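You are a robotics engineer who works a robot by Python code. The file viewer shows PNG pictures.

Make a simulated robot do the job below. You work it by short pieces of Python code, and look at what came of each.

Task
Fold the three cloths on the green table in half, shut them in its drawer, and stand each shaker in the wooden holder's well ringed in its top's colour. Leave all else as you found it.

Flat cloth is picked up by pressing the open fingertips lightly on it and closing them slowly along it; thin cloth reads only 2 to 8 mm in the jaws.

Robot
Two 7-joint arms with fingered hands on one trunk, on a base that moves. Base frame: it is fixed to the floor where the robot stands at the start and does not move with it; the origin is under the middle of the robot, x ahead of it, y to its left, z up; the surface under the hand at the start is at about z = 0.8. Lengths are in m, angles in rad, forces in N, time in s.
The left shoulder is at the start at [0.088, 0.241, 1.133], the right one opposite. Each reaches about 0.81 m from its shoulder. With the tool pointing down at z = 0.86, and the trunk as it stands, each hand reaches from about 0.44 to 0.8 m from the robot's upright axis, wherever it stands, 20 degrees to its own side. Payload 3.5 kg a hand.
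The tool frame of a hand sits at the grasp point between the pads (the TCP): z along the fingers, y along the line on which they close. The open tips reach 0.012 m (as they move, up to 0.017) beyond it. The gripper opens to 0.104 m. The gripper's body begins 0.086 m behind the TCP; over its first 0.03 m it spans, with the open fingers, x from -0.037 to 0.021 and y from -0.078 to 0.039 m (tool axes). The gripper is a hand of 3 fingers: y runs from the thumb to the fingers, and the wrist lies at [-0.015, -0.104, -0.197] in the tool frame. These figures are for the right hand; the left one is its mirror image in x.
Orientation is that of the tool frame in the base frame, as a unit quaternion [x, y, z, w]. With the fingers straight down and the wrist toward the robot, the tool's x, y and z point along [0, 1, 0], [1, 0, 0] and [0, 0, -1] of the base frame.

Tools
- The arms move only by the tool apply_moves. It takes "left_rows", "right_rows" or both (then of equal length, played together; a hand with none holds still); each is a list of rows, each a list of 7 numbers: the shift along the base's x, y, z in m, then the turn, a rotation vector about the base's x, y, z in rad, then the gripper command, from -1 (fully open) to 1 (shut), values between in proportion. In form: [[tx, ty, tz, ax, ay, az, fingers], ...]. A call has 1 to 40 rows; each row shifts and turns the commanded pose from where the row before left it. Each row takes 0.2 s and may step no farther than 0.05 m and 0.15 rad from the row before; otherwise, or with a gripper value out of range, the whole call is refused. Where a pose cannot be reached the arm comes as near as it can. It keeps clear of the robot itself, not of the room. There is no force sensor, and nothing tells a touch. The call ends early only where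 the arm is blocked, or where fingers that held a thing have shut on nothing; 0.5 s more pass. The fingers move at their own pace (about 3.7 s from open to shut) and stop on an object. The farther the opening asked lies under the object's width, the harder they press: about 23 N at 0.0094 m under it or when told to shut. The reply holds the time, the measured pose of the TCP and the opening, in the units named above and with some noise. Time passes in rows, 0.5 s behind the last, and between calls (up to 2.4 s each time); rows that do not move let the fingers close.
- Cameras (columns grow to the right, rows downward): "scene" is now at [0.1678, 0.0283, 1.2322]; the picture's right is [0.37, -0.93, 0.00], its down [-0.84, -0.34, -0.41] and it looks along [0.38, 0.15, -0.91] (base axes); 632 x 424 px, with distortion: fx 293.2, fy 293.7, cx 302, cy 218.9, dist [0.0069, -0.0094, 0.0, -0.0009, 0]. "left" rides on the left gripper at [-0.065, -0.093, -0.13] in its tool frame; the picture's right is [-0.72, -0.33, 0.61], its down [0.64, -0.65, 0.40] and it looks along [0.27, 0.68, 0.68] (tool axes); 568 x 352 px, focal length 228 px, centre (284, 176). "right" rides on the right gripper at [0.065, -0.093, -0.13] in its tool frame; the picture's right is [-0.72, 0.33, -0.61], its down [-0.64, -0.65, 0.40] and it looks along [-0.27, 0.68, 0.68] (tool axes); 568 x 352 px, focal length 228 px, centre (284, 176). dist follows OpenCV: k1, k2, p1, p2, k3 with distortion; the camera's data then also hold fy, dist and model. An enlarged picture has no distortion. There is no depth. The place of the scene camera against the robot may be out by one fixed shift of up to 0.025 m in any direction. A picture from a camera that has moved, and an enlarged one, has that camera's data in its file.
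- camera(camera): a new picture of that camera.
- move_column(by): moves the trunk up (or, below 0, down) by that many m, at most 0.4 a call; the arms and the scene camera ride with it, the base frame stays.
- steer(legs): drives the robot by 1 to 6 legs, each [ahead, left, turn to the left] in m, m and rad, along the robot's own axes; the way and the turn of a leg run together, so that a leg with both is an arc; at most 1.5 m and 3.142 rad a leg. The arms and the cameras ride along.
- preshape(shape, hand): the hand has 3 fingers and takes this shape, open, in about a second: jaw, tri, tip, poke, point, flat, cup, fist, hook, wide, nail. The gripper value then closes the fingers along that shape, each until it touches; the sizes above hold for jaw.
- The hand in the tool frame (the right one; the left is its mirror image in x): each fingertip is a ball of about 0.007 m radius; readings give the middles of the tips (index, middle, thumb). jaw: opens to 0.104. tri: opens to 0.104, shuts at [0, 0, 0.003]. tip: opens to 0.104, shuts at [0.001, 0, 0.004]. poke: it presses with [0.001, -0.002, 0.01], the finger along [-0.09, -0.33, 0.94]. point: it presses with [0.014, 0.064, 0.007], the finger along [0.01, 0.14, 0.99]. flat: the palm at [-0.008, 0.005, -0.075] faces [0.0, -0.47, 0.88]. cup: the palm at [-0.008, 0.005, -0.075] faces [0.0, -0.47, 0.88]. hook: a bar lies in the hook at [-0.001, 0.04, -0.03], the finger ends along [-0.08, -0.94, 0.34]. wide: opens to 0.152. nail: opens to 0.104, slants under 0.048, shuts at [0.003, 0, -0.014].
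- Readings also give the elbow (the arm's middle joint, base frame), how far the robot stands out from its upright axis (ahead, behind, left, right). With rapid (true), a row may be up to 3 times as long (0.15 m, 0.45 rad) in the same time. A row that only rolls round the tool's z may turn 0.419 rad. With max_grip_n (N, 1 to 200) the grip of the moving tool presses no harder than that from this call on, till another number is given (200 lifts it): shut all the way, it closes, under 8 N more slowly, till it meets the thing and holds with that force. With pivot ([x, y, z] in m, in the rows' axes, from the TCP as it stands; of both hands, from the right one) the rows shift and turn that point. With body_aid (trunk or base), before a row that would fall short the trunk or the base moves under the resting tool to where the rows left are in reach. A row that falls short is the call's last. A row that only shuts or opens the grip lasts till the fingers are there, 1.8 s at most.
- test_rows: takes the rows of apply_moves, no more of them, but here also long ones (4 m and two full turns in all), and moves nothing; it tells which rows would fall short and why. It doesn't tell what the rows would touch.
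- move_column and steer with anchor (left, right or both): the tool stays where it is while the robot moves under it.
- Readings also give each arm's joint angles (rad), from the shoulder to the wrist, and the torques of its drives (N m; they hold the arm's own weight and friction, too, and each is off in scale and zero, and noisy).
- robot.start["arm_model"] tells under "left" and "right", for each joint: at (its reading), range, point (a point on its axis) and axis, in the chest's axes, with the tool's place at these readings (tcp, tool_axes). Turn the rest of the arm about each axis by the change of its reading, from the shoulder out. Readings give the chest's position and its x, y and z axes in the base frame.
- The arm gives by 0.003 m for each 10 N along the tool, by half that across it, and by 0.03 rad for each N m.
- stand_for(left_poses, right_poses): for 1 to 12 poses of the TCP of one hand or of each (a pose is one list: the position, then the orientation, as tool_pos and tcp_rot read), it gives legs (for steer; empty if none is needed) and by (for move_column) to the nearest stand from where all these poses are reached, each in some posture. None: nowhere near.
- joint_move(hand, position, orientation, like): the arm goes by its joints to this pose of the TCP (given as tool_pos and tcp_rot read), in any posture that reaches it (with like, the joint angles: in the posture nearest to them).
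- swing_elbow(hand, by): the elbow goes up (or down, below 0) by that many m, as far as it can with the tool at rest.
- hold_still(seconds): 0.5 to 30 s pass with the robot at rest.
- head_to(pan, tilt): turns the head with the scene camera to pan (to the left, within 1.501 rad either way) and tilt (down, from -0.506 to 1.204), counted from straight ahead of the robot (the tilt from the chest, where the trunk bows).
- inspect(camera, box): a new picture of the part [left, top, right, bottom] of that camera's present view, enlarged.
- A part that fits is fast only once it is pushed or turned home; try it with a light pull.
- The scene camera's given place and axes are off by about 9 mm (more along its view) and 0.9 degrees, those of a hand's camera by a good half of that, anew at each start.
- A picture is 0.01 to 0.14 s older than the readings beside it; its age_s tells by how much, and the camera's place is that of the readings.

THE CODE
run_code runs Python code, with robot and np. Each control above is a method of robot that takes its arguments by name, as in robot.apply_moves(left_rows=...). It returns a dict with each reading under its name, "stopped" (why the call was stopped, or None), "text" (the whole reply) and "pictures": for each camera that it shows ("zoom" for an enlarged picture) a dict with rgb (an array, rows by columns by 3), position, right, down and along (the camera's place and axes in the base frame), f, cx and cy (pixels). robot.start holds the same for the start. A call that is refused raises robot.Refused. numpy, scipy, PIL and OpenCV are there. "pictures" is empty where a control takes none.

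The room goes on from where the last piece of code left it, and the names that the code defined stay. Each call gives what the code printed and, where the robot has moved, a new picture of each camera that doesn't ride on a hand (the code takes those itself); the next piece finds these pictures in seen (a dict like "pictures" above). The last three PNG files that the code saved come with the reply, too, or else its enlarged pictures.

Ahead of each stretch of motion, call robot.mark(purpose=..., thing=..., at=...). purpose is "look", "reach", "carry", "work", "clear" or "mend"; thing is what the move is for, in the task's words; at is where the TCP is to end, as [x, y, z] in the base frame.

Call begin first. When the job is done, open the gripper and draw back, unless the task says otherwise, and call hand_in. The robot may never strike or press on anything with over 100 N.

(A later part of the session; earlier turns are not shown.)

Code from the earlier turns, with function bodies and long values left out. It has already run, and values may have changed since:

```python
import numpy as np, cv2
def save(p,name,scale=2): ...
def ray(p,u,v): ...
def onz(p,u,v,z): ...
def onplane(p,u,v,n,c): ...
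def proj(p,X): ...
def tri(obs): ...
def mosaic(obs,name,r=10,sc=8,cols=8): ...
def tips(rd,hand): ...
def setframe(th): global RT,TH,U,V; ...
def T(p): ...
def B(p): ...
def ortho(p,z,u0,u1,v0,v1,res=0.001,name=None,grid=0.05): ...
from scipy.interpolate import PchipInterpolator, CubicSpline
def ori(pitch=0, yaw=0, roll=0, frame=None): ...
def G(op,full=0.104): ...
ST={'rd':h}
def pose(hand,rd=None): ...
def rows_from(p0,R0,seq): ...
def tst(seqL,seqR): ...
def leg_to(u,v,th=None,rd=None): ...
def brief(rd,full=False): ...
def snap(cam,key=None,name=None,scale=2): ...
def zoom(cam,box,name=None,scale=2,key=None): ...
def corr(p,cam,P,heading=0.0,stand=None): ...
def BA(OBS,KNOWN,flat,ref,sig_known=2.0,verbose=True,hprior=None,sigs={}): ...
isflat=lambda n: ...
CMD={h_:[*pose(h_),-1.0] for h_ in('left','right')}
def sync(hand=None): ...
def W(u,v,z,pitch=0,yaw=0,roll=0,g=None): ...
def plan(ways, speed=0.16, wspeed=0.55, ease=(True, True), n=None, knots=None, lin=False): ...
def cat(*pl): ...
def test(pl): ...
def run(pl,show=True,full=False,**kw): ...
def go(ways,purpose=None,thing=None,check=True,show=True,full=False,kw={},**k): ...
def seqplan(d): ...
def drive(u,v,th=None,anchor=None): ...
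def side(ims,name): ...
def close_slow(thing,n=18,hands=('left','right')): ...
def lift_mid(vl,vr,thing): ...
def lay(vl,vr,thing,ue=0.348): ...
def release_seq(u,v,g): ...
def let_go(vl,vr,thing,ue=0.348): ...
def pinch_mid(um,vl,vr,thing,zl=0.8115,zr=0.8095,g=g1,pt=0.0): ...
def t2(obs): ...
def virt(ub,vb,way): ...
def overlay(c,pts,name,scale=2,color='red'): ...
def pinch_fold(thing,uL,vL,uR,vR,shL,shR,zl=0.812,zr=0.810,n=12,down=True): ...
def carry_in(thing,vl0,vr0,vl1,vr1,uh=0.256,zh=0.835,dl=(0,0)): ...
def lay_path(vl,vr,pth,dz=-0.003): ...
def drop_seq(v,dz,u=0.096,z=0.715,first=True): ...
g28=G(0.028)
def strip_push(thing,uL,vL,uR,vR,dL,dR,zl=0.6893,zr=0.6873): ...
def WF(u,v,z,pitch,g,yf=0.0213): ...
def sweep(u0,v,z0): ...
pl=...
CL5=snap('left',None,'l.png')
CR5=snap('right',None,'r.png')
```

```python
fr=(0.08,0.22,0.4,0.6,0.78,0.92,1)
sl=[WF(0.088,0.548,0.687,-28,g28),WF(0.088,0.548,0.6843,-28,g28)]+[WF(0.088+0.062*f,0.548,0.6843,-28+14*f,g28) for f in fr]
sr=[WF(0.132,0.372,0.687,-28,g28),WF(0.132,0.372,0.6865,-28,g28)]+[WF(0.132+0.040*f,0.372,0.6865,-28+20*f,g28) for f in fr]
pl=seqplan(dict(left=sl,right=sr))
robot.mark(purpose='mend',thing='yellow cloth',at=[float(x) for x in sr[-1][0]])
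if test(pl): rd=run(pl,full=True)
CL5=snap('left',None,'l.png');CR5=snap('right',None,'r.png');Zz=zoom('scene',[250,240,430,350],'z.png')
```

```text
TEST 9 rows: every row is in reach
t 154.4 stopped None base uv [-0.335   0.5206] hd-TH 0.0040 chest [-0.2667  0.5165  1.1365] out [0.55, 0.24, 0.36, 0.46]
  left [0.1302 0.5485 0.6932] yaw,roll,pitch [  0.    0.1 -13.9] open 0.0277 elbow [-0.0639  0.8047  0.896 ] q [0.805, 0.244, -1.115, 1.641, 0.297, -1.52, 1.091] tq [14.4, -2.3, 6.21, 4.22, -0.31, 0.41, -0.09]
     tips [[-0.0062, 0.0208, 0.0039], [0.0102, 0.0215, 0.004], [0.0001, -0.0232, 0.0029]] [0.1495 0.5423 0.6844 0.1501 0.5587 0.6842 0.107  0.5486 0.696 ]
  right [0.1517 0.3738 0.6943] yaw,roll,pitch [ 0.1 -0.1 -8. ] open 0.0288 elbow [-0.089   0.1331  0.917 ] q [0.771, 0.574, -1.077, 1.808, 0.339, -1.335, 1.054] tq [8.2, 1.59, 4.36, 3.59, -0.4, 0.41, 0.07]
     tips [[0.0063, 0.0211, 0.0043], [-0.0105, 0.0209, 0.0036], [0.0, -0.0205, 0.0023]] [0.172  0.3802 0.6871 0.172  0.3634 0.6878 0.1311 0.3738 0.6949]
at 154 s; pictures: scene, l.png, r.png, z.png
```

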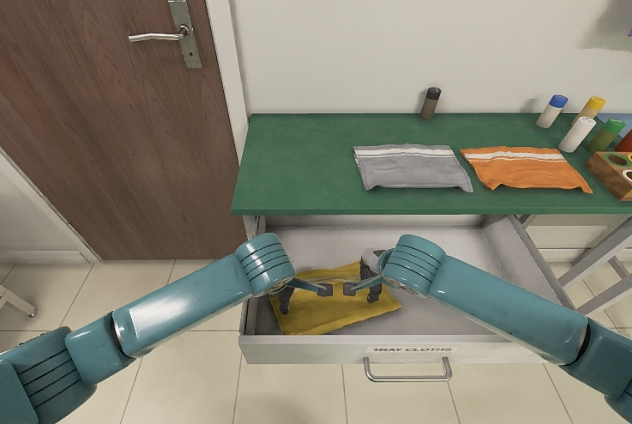

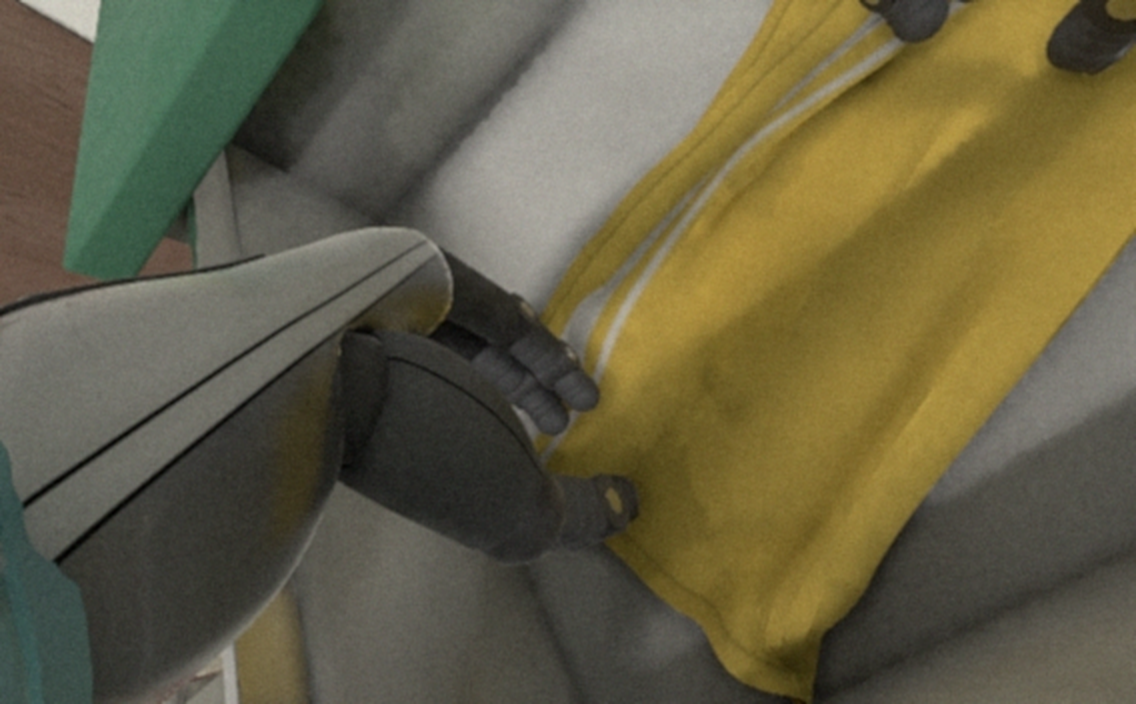

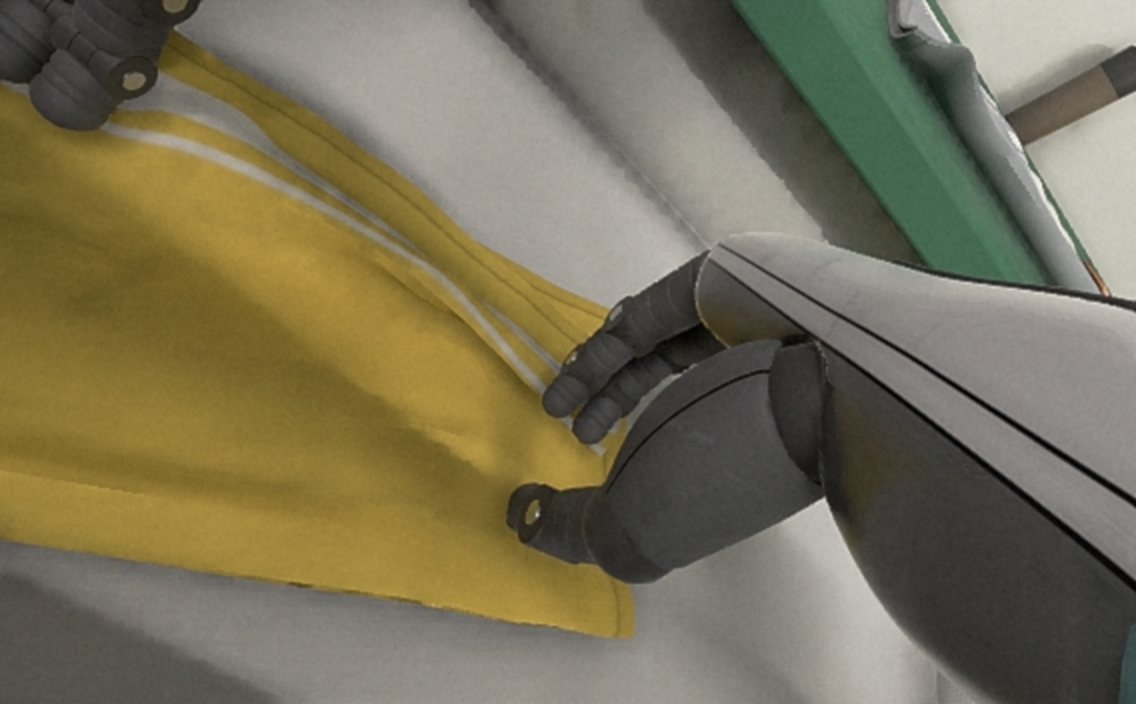

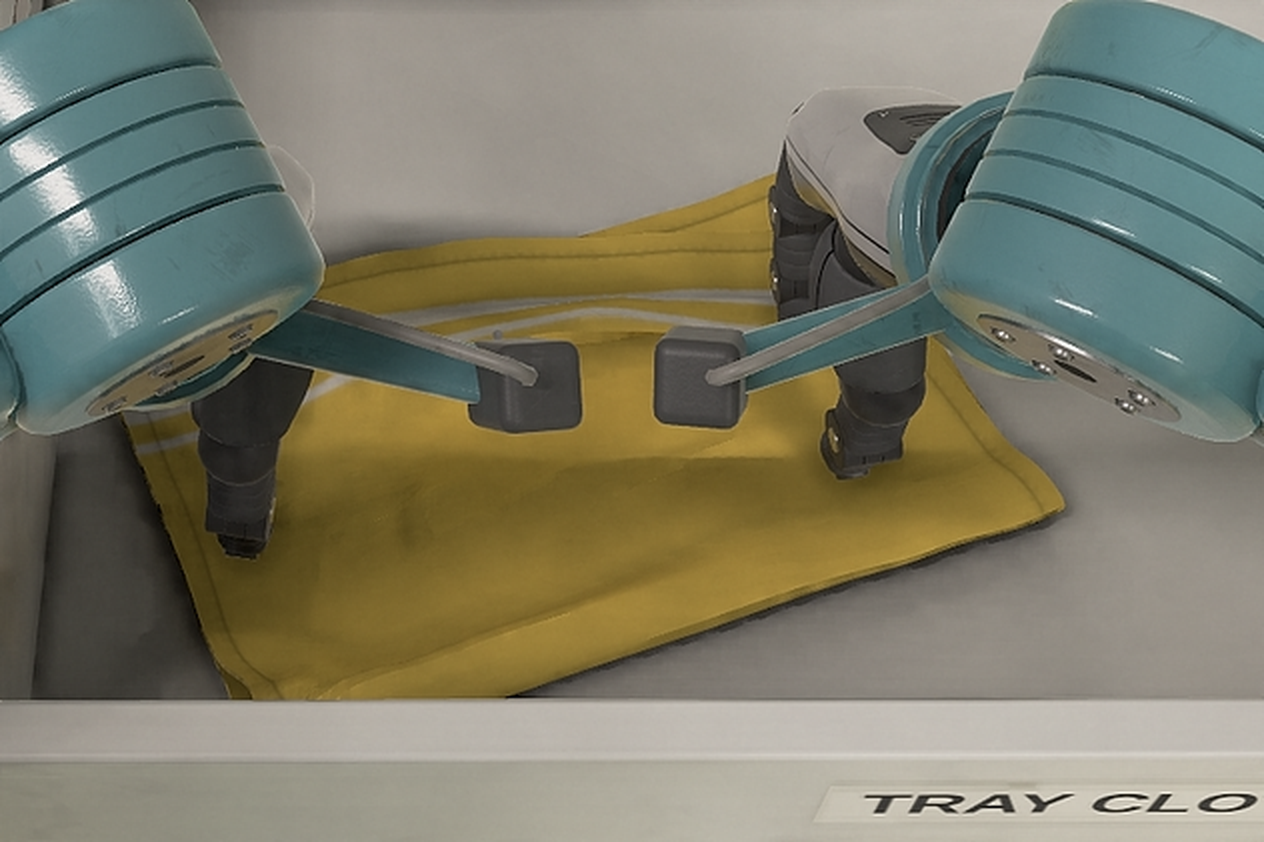

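```python
rd=go(dict(left=[W(0.135,0.55,0.765,-5)],right=[W(0.152,0.368,0.765,-3)]),'mend','yellow cloth',speed=0.10,full=True)
CL5=snap('left',None,'l.png');CR5=snap('right',None,'r.png');Zz=zoom('scene',[250,240,430,350],'z.png')
```

```text
TEST 6 rows: every row is in reach
t 156.1 stopped None base uv [-0.335   0.5206] hd-TH 0.0040 chest [-0.2665  0.5164  1.1363] out [0.55, 0.24, 0.37, 0.47]
  left [0.135  0.5503 0.765 ] yaw,roll,pitch [-0.  -0.1 -5.1] open 0.0277 elbow [-0.054   0.8181  0.907 ] q [0.853, 0.288, -1.114, 1.888, 0.223, -1.67, 1.147] tq [14.2, -1.1, 6.68, 4.52, -0.38, 0.24, -0.04]
     tips [[-0.0062, 0.0208, 0.0039], [0.0102, 0.0215, 0.004], [0.0001, -0.0232, 0.0029]] [0.1554 0.5441 0.7593 0.1561 0.5605 0.7591 0.1116 0.5504 0.7642]
  right [0.1526 0.3694 0.7662] yaw,roll,pitch [ 0.1  0.  -2.9] open 0.0288 elbow [-0.0849  0.1164  0.932 ] q [0.812, 0.637, -1.018, 2.032, 0.342, -1.484, 1.075] tq [8.77, 1.57, 4.69, 2.96, -0.5, 0.41, 0.01]
     tips [[0.0063, 0.0211, 0.0043], [-0.0105, 0.0209, 0.0036], [0.0, -0.0205, 0.0023]] [0.1734 0.3758 0.7608 0.1733 0.359  0.7615 0.132  0.3694 0.7649]
at 156 s; pictures: scene, l.png, r.png, z.png
```

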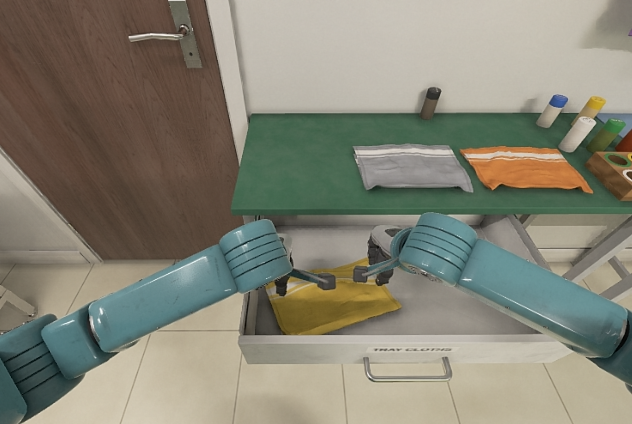

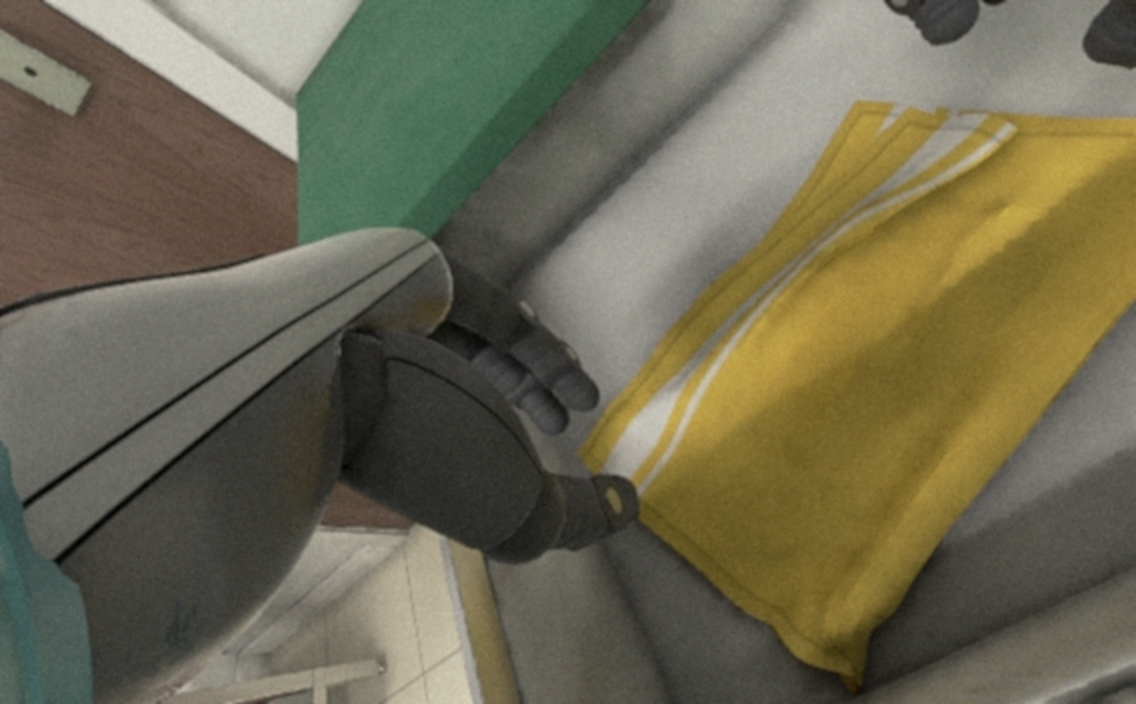

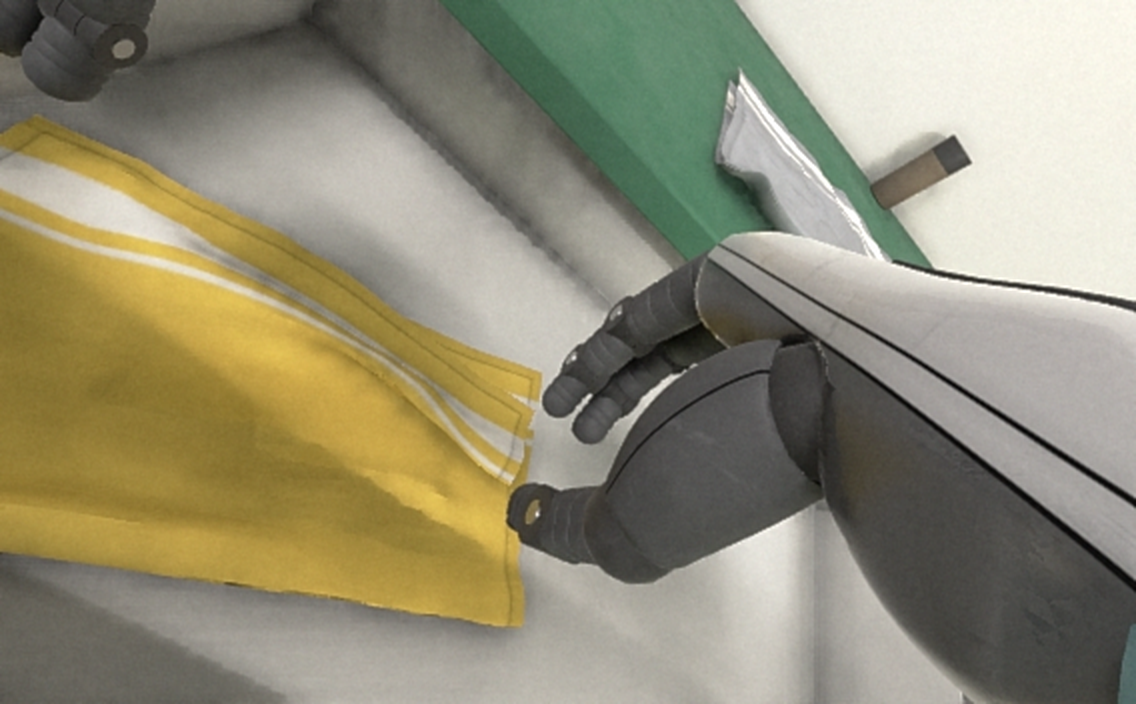

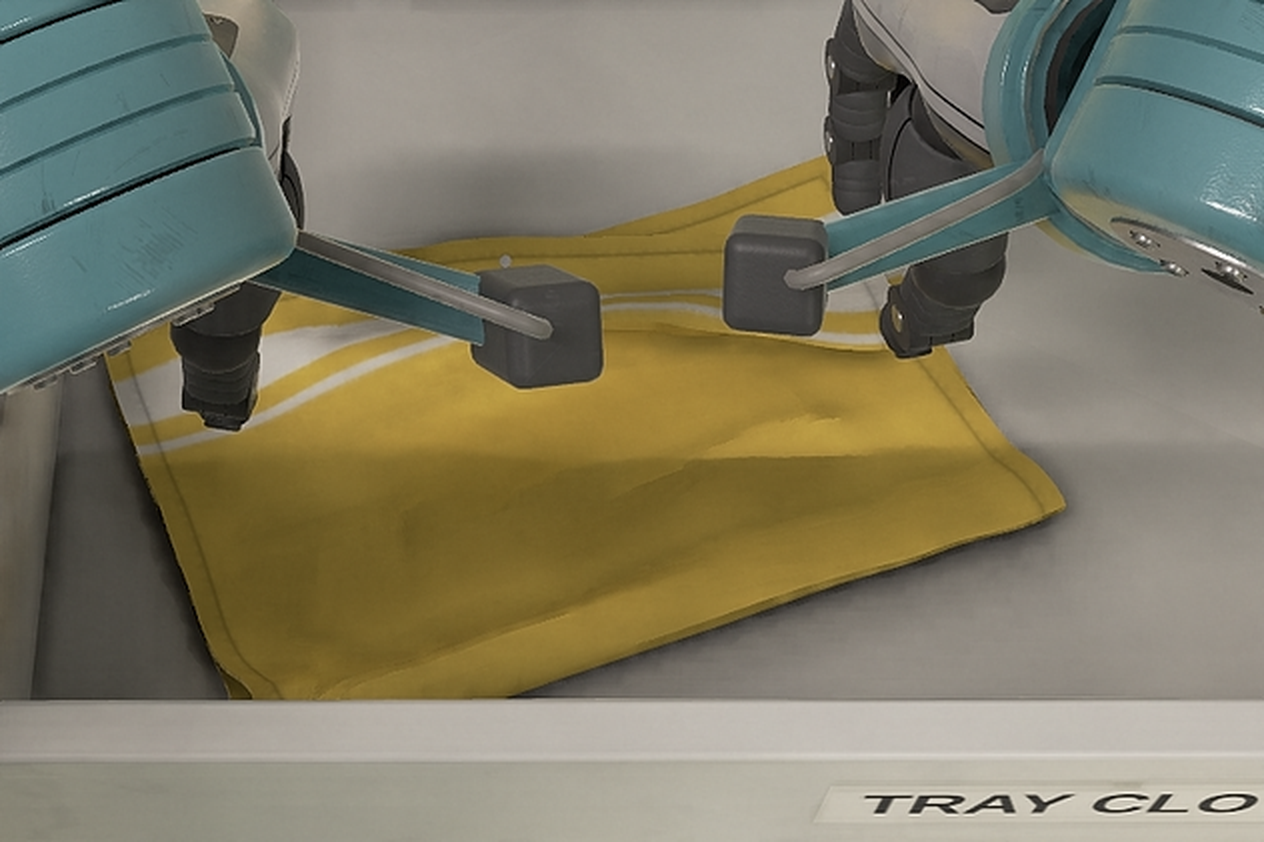

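```python
side([ortho(c,0.682,0.02,0.27,0.29,0.62,res=0.00052,grid=0.02) for c in (CL5,CR5)],'o.png')
print('nose R',t2([(CL5,1017,128),(CR5,512,483)]),'top corner',t2([(CL5,905,107),(CR5,534,410)]),'bottom corner',t2([(CL5,853,100),(CR5,542,374)]))
```

```text
nose R (array([0.1666, 0.3495, 0.6916]), [0.0001, 0.0001]) top corner (array([0.2146, 0.355 , 0.6847]), [0.0008, 0.0008]) bottom corner (array([0.2414, 0.3604, 0.6818]), [0.0014, 0.0014])
at 156 s; pictures: o.png
```

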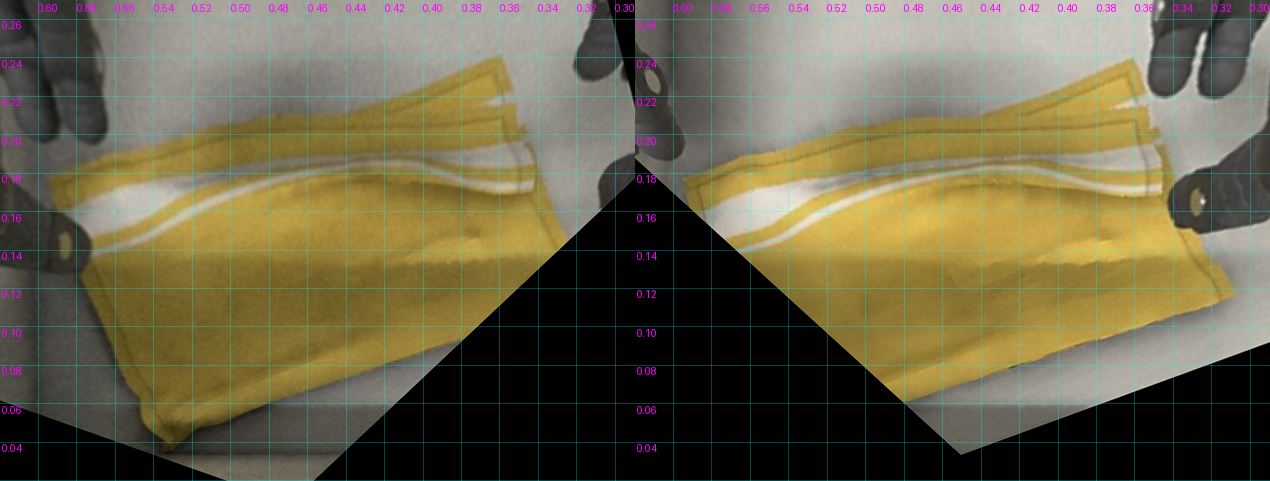

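```python
def TF(th,op,zt,zf,yaw):
    # thumb centre at th=(u,v), height zt; finger centres at height zf; opening op
    sep=op+0.0145;pitch=np.degrees(np.arcsin((zf-zt+0.001)/sep));R=ori(pitch,yaw)
    return (B([th[0],th[1],zt])-R.apply([0,-sep/2,0.0028]),R,G(op))
th=(0.145,0.366);yw=16
pl=plan(dict(right=[TF(th,0.028,0.697,0.702,yw)]),speed=0.12)
seq=pl['right'][1]+[TF(th,0.028,0.688,0.693,yw),TF(th,0.028,0.6818,0.687,yw),TF(th,0.028,0.6815,0.6865,yw)]
ops=np.linspace(0.028,0.078,11)[1:]
seq+=[TF(th,o,0.6815,0.6865-0.0022*(o-0.028)/0.05,yw) for o in ops]+[TF(th,0.078,0.6815,0.6843,yw)]
pl=seqplan(dict(right=seq))
robot.mark(purpose='mend',thing='yellow cloth',at=[float(x) for x in seq[-1][0]])
if test(pl): rd=run(pl,full=True)
CL5=snap('left',None,'l.png');CR5=snap('right',None,'r.png');Zz=zoom('scene',[250,230,430,350],'z.png')
```

```text
TEST 20 rows: every row is in reach
t 160.5 stopped None base uv [-0.335   0.5206] hd-TH 0.0040 chest [-0.2666  0.5165  1.1362] out [0.6, 0.24, 0.37, 0.47]
  left [0.1349 0.5504 0.7649] yaw,roll,pitch [-0.  -0.1 -5.1] open 0.0277 elbow [-0.054   0.8181  0.906 ] q [0.853, 0.288, -1.114, 1.888, 0.223, -1.67, 1.147] tq [13.52, -1.48, 6.35, 4.25, -0.49, 0.36, -0.01]
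     tips [[-0.0062, 0.0208, 0.0039], [0.0102, 0.0215, 0.004], [0.0001, -0.0232, 0.0029]] [0.1552 0.5441 0.7592 0.1559 0.5605 0.759  0.1115 0.5505 0.7641]
  right [0.1899 0.3799 0.6874] yaw,roll,pitch [16.3 -0.1  2.3] open 0.0798 elbow [-0.0885  0.1204  0.927 ] q [0.803, 0.627, -1.141, 1.723, 0.307, -0.97, 0.859] tq [8.7, 1.3, 4.45, 3.47, -0.32, 0.37, 0.03]
     tips [[0.0056, 0.0457, 0.0036], [-0.0111, 0.0458, 0.0033], [0.0003, -0.0494, 0.0029]] [0.2323 0.3981 0.6856 0.2371 0.3821 0.6859 0.1425 0.3663 0.6825]
at 160 s; pictures: scene, l.png, r.png, z.png
```

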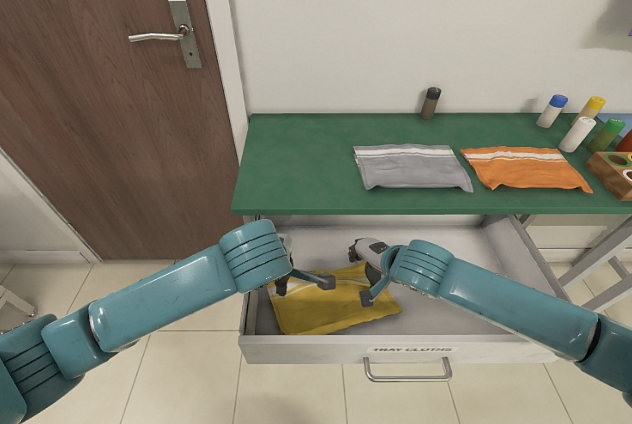

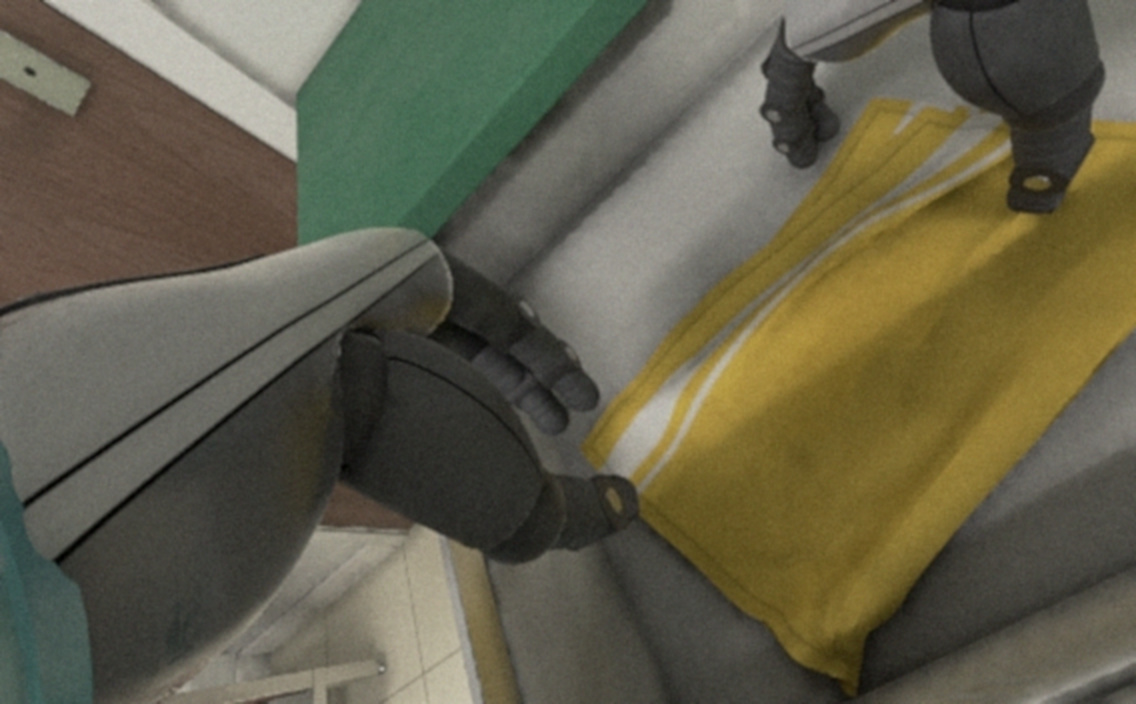

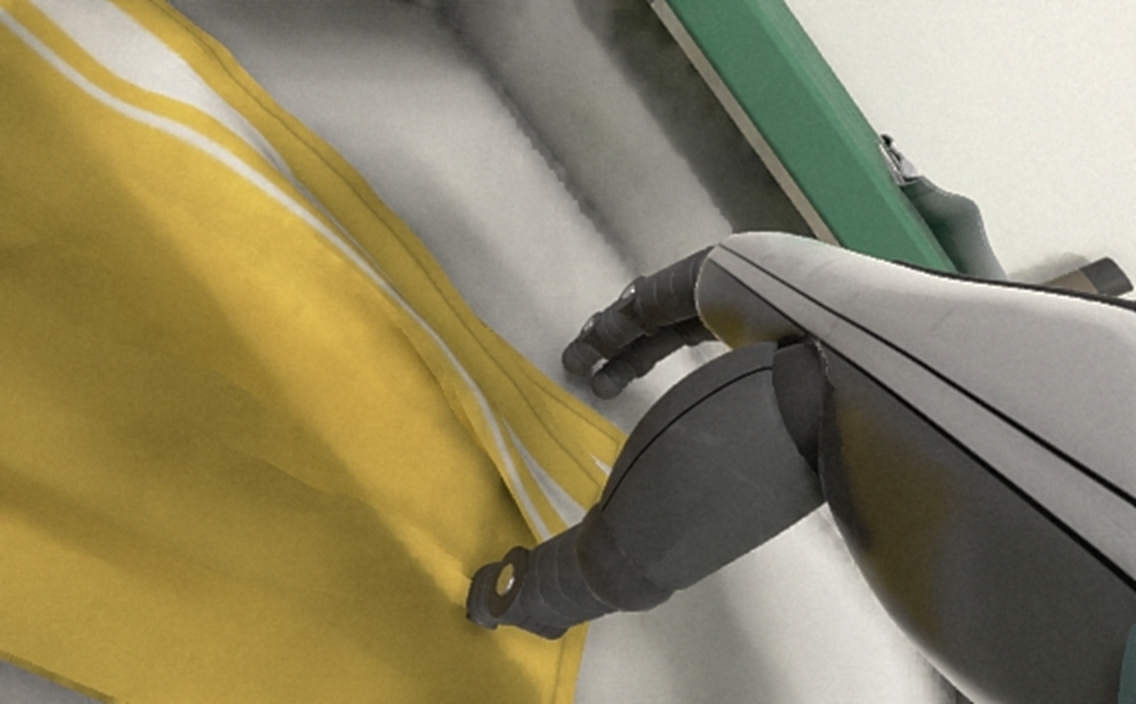

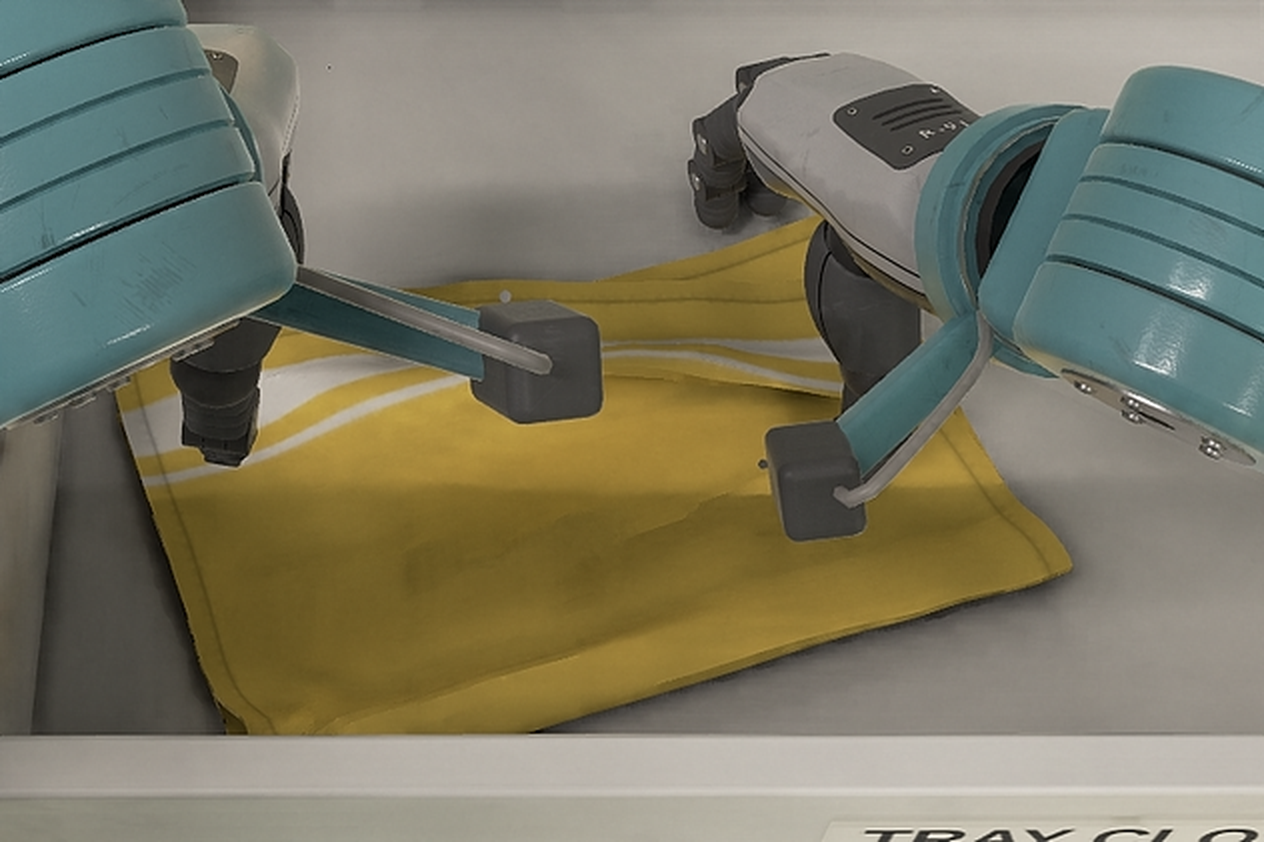

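```python
Lc=np.array([(640,490),(680,440),(705,392),(745,333),(790,283),(830,247),(880,213),(940,178),(1005,150)])/2-0.25
Rc=np.array([(0,15),(60,70),(120,108),(180,133),(240,172),(300,217),(360,270),(420,330),(470,390),(500,440),(520,490),(545,537)])/2-0.25
def dense(c,n=200):
    t=np.r_[0,np.cumsum(np.linalg.norm(np.diff(c,axis=0),axis=1))];return PchipInterpolator(t,c,axis=0)(np.linspace(0,t[-1],n))
Rd=dense(Rc)
for p_ in Lc:
    best=min(((tri([(CL5,*p_),(CR5,*q)])) for q in Rd),key=lambda r:sum(r[1]))
    print(T(best[0]),best[1])
```

```text
[0.1418 0.5735 0.6743] [0.0004, 0.0004]
[0.1489 0.5393 0.6787] [0.0, 0.0]
[0.1571 0.5132 0.6888] [0.0, 0.0]
[0.1718 0.4802 0.6844] [0.0001, 0.0001]
[0.18   0.4483 0.6812] [0.0001, 0.0001]
[0.1851 0.4224 0.676 ] [0.0, 0.0]
[0.1878 0.3936 0.6671] [0.0001, 0.0001]
[0.2117 0.3391 0.6138] [0.0001, 0.0001]
[0.1475 0.3756 0.716 ] [0.0021, 0.0021]
at 160 s; pictures: none, as the robot has not moved
```

```python
Sc=np.array([(145,483),(215,470),(280,445),(340,415),(400,393),(460,378),(620,355),(680,358),(740,372),(800,383),(838,387)])/2-0.25
Ld=dense(Lc)
for p_ in Sc:
    b1=min(((tri([(Zz,*p_),(CR5,*q)])) for q in Rd),key=lambda r:sum(r[1]))
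    b2=min(((tri([(Zz,*p_),(CL5,*q)])) for q in Ld),key=lambda r:sum(r[1]))
    print(T(b1[0]),b1[1],T(b2[0]),b2[1])
ZL=zoom('left',[330,20,560,180],'z1.png',2);ZR=zoom('right',[100,60,340,320],'z2.png',2)
```

```text
[0.1483 0.5841 0.661 ] [0.0, 0.0] [0.1532 0.5848 0.6473] [0.0019, 0.0019]
[0.1508 0.5624 0.6647] [0.0, 0.0] [0.13   0.5591 0.7058] [0.0, 0.0]
[0.1555 0.5423 0.6717] [0.0, 0.0] [0.111  0.5384 0.7574] [0.0, 0.0]
[0.162  0.5239 0.6786] [0.0, 0.0] [0.0907 0.5219 0.8106] [0.0003, 0.0003]
[0.1694 0.5054 0.6788] [0.0, 0.0] [0.0774 0.5085 0.8457] [0.0001, 0.0001]
[0.1738 0.4868 0.6802] [0.0, 0.0] [0.1223 0.4916 0.7722] [0.0, 0.0]
[0.1815 0.4368 0.6804] [0.0002, 0.0002] [0.1941 0.4337 0.6587] [0.0, 0.0]
[0.1767 0.4193 0.6872] [0.0, 0.0] [0.1151 0.4378 0.795 ] [0.0, 0.0]
[0.163  0.4046 0.7031] [0.0001, 0.0001] [0.1146 0.4221 0.789 ] [0.0, 0.0]
[0.1676 0.384  0.6883] [0.0002, 0.0002] [0.1283 0.4004 0.7587] [0.0, 0.0]
[0.1751 0.3684 0.6723] [0.0001, 0.0001] [0.1446 0.3824 0.7273] [0.0, 0.0]
at 160 s; pictures: z1.png, z2.png
```

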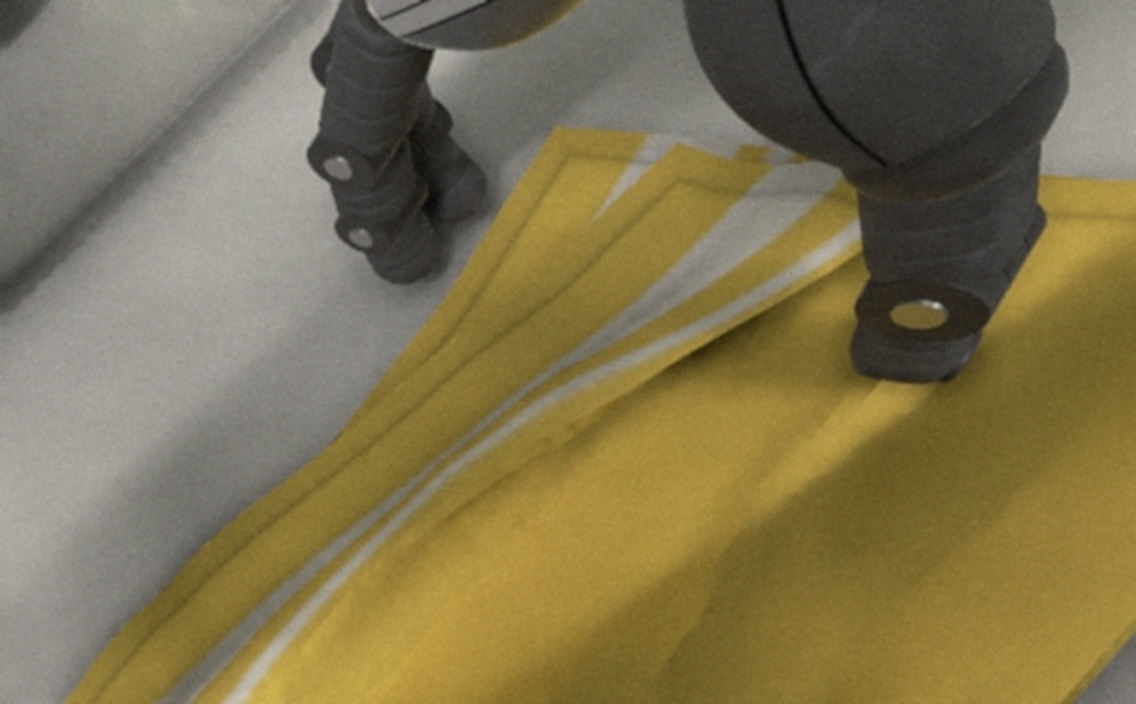

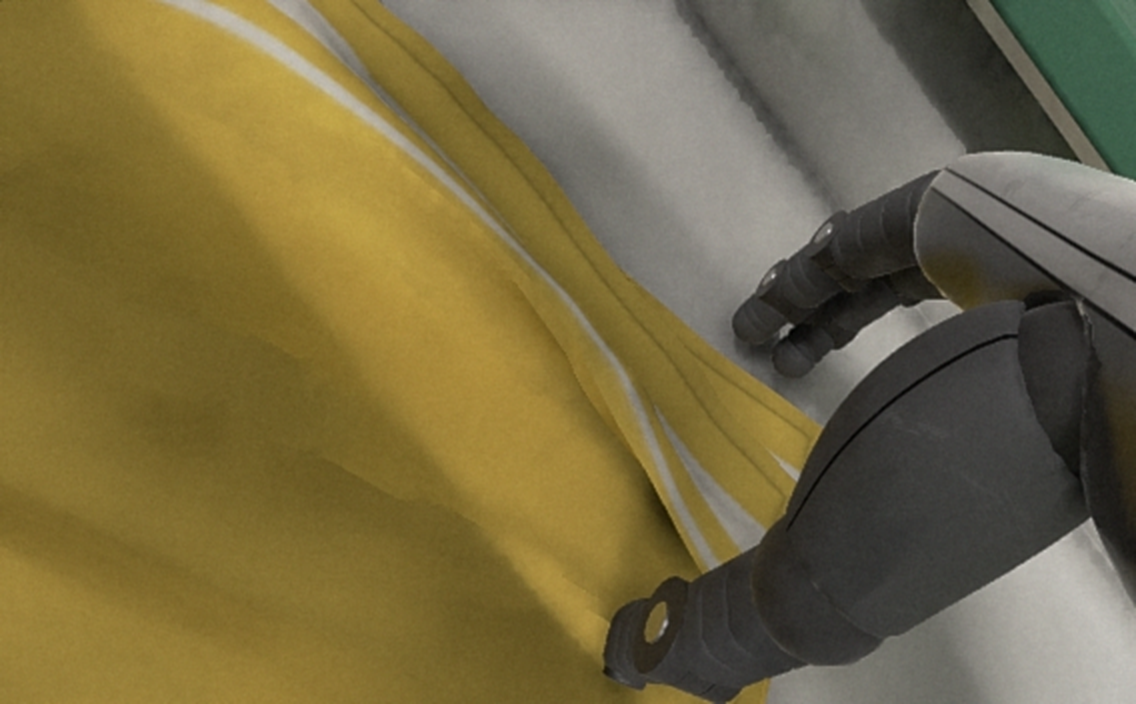

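```python
g36=G(0.036)
pl=plan(dict(left=[W(0.15,0.58,0.83,2),W(0.16,0.60,0.862,5,g=G(0.036)),W(0.16,0.60,0.864,5)],right=[W(0.186,0.385,0.722,2,14,g=G(0.06)),W(0.173,0.418,0.722,0,8,g=g36),W(0.172,0.420,0.6895,0,8,g=g36)]),speed=0.09,knots=[0.5,0.9,0.6])
n=len(pl['right'][1]);ex=[W(0.172,0.420,0.6895,0,8,g=g) for g in list(np.linspace(g36,1,8)[1:])+[1,1]]
pl=seqplan(dict(left=pl['left'][1]+[pl['left'][1][-1]]*len(ex),right=pl['right'][1]+ex))
robot.mark(purpose='mend',thing='yellow cloth',at=B([0.172,0.42,0.6895]).tolist())
if test(pl): rd=run(pl,full=True)
CL5=snap('left',None,'l.png');CR5=snap('right',None,'r.png');ZL=zoom('left',[330,90,560,250],'z1.png',2)
```

```text
TEST 21 rows: every row is in reach
t 166.6 stopped None base uv [-0.335   0.5206] hd-TH 0.0040 chest [-0.2667  0.5165  1.1367] out [0.56, 0.24, 0.41, 0.43]
  left [0.1601 0.6    0.8636] yaw,roll,pitch [-0.1 -0.1  5. ] open 0.0342 elbow [-0.039   0.8602  0.938 ] q [0.956, 0.428, -1.005, 2.142, 0.258, -1.782, 1.098] tq [14.46, 0.05, 6.65, 3.48, -0.56, 0.46, 0.02]
     tips [[-0.0063, 0.0248, 0.0042], [0.0116, 0.0245, 0.0031], [-0.0006, -0.0264, 0.0027]] [0.1851 0.5937 0.8616 0.1848 0.6116 0.8626 0.134  0.5995 0.8586]
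  right [0.1727 0.4213 0.6904] yaw,roll,pitch [7.9 0.1 0.1] open 0.005 elbow [-0.0812  0.1574  0.909 ] q [0.785, 0.487, -1.15, 1.74, 0.192, -1.199, 1.03] tq [8.76, 0.51, 4.25, 3.81, -0.54, 0.4, 0.08]
     tips [[0.0093, 0.0087, 0.0028], [-0.0114, 0.0064, 0.0012], [0.0017, -0.0022, -0.0002]] [0.18   0.4317 0.6876 0.1806 0.4109 0.6892 0.1703 0.4226 0.6906]
at 167 s; pictures: scene, l.png, r.png, z1.png
```

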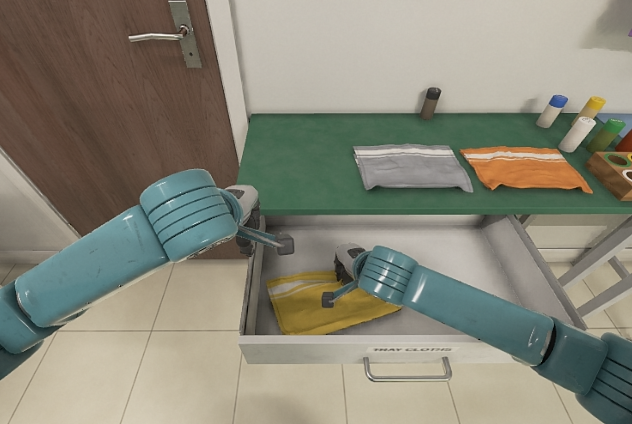

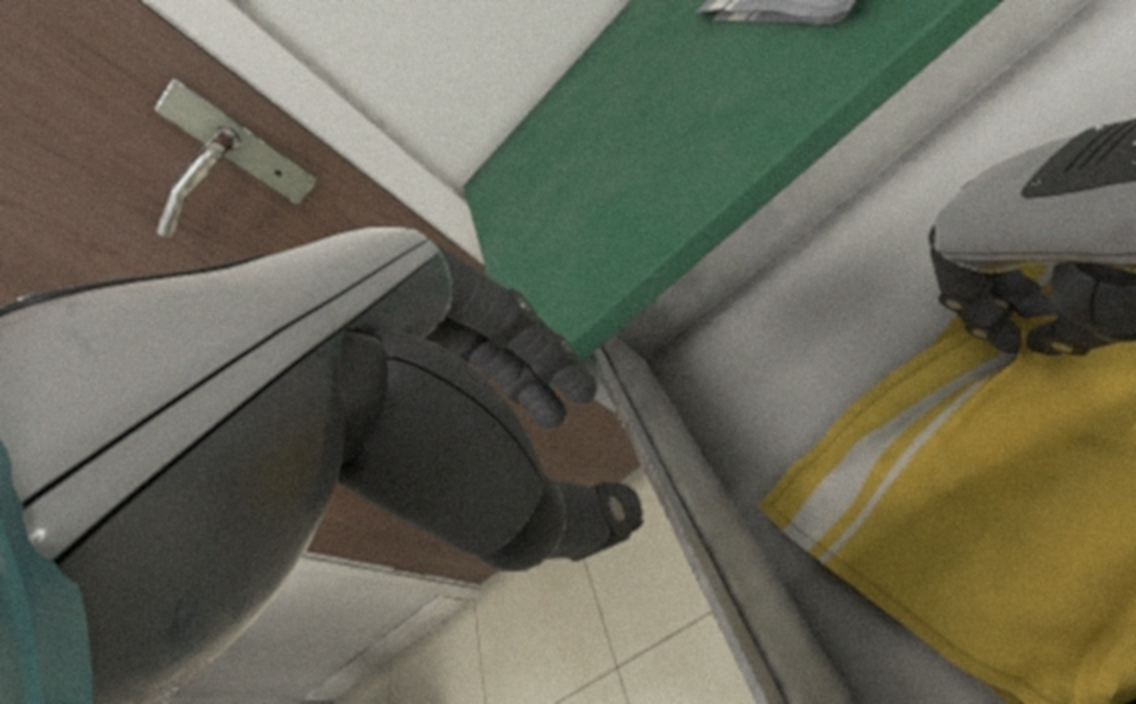

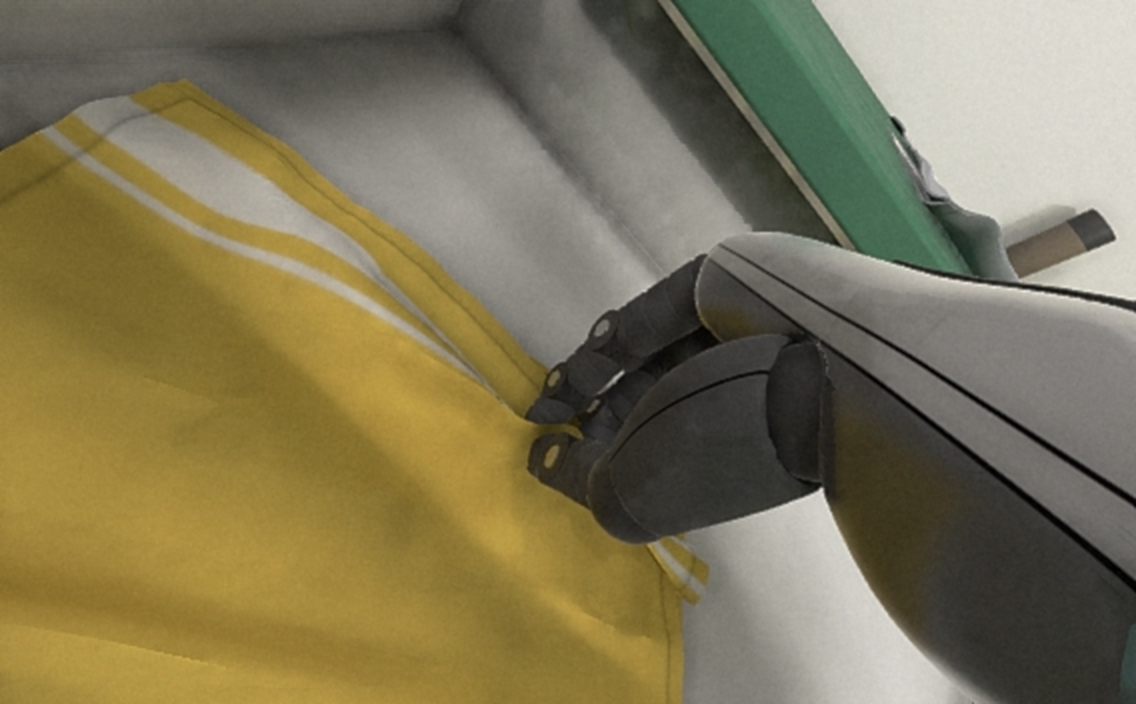

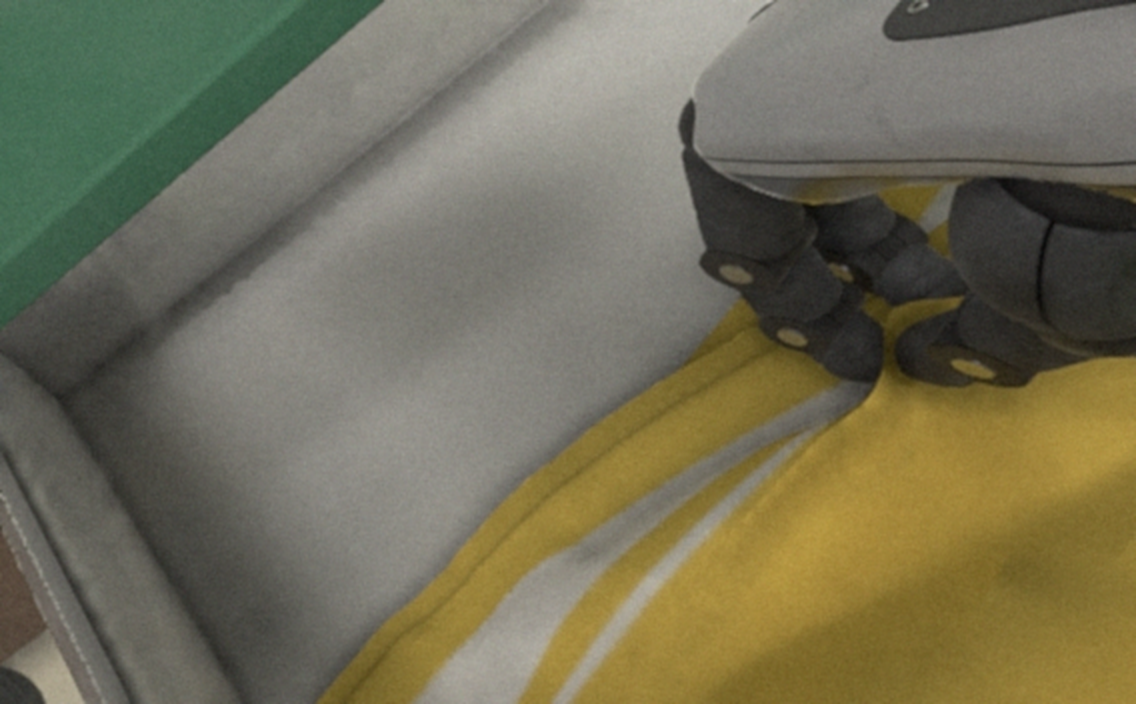

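```python
rd=go(dict(right=[W(0.170,0.420,0.725,0,13),W(0.155,0.416,0.765,0,18)]),'mend','yellow cloth',speed=0.08,full=True)
CL5=snap('left',None,'l.png');CR5=snap('right',None,'r.png');Zz=zoom('scene',[250,230,430,350],'z.png')
```

```text
TEST 7 rows: every row is in reach
t 168.4 stopped None base uv [-0.335   0.5206] hd-TH 0.0040 chest [-0.2662  0.5164  1.1354] out [0.55, 0.24, 0.41, 0.46]
  left [0.1598 0.6001 0.8644] yaw,roll,pitch [-0.1 -0.1  5. ] open 0.0342 elbow [-0.0377  0.8596  0.938 ] q [0.96, 0.426, -1.002, 2.147, 0.262, -1.789, 1.098] tq [14.23, -0.36, 6.75, 3.09, -0.57, 0.44, 0.01]
     tips [[-0.0063, 0.0248, 0.0042], [0.0116, 0.0245, 0.0031], [-0.0006, -0.0264, 0.0027]] [0.1849 0.5937 0.8624 0.1845 0.6116 0.8634 0.1338 0.5995 0.8594]
  right [0.1557 0.417  0.766 ] yaw,roll,pitch [18.   0.1 -0.1] open 0.0 elbow [-0.0684  0.1238  0.94  ] q [0.894, 0.614, -1.126, 1.995, 0.407, -1.295, 0.885] tq [9.24, 0.68, 4.68, 2.99, -0.38, 0.59, 0.02]
     tips [[0.0073, 0.0064, 0.0042], [-0.011, 0.0032, 0.0012], [0.001, -0.0017, 0.001]] [0.1595 0.426  0.7618 0.1621 0.4076 0.7648 0.1537 0.4175 0.765 ]
at 169 s; pictures: scene, l.png, r.png, z.png
```

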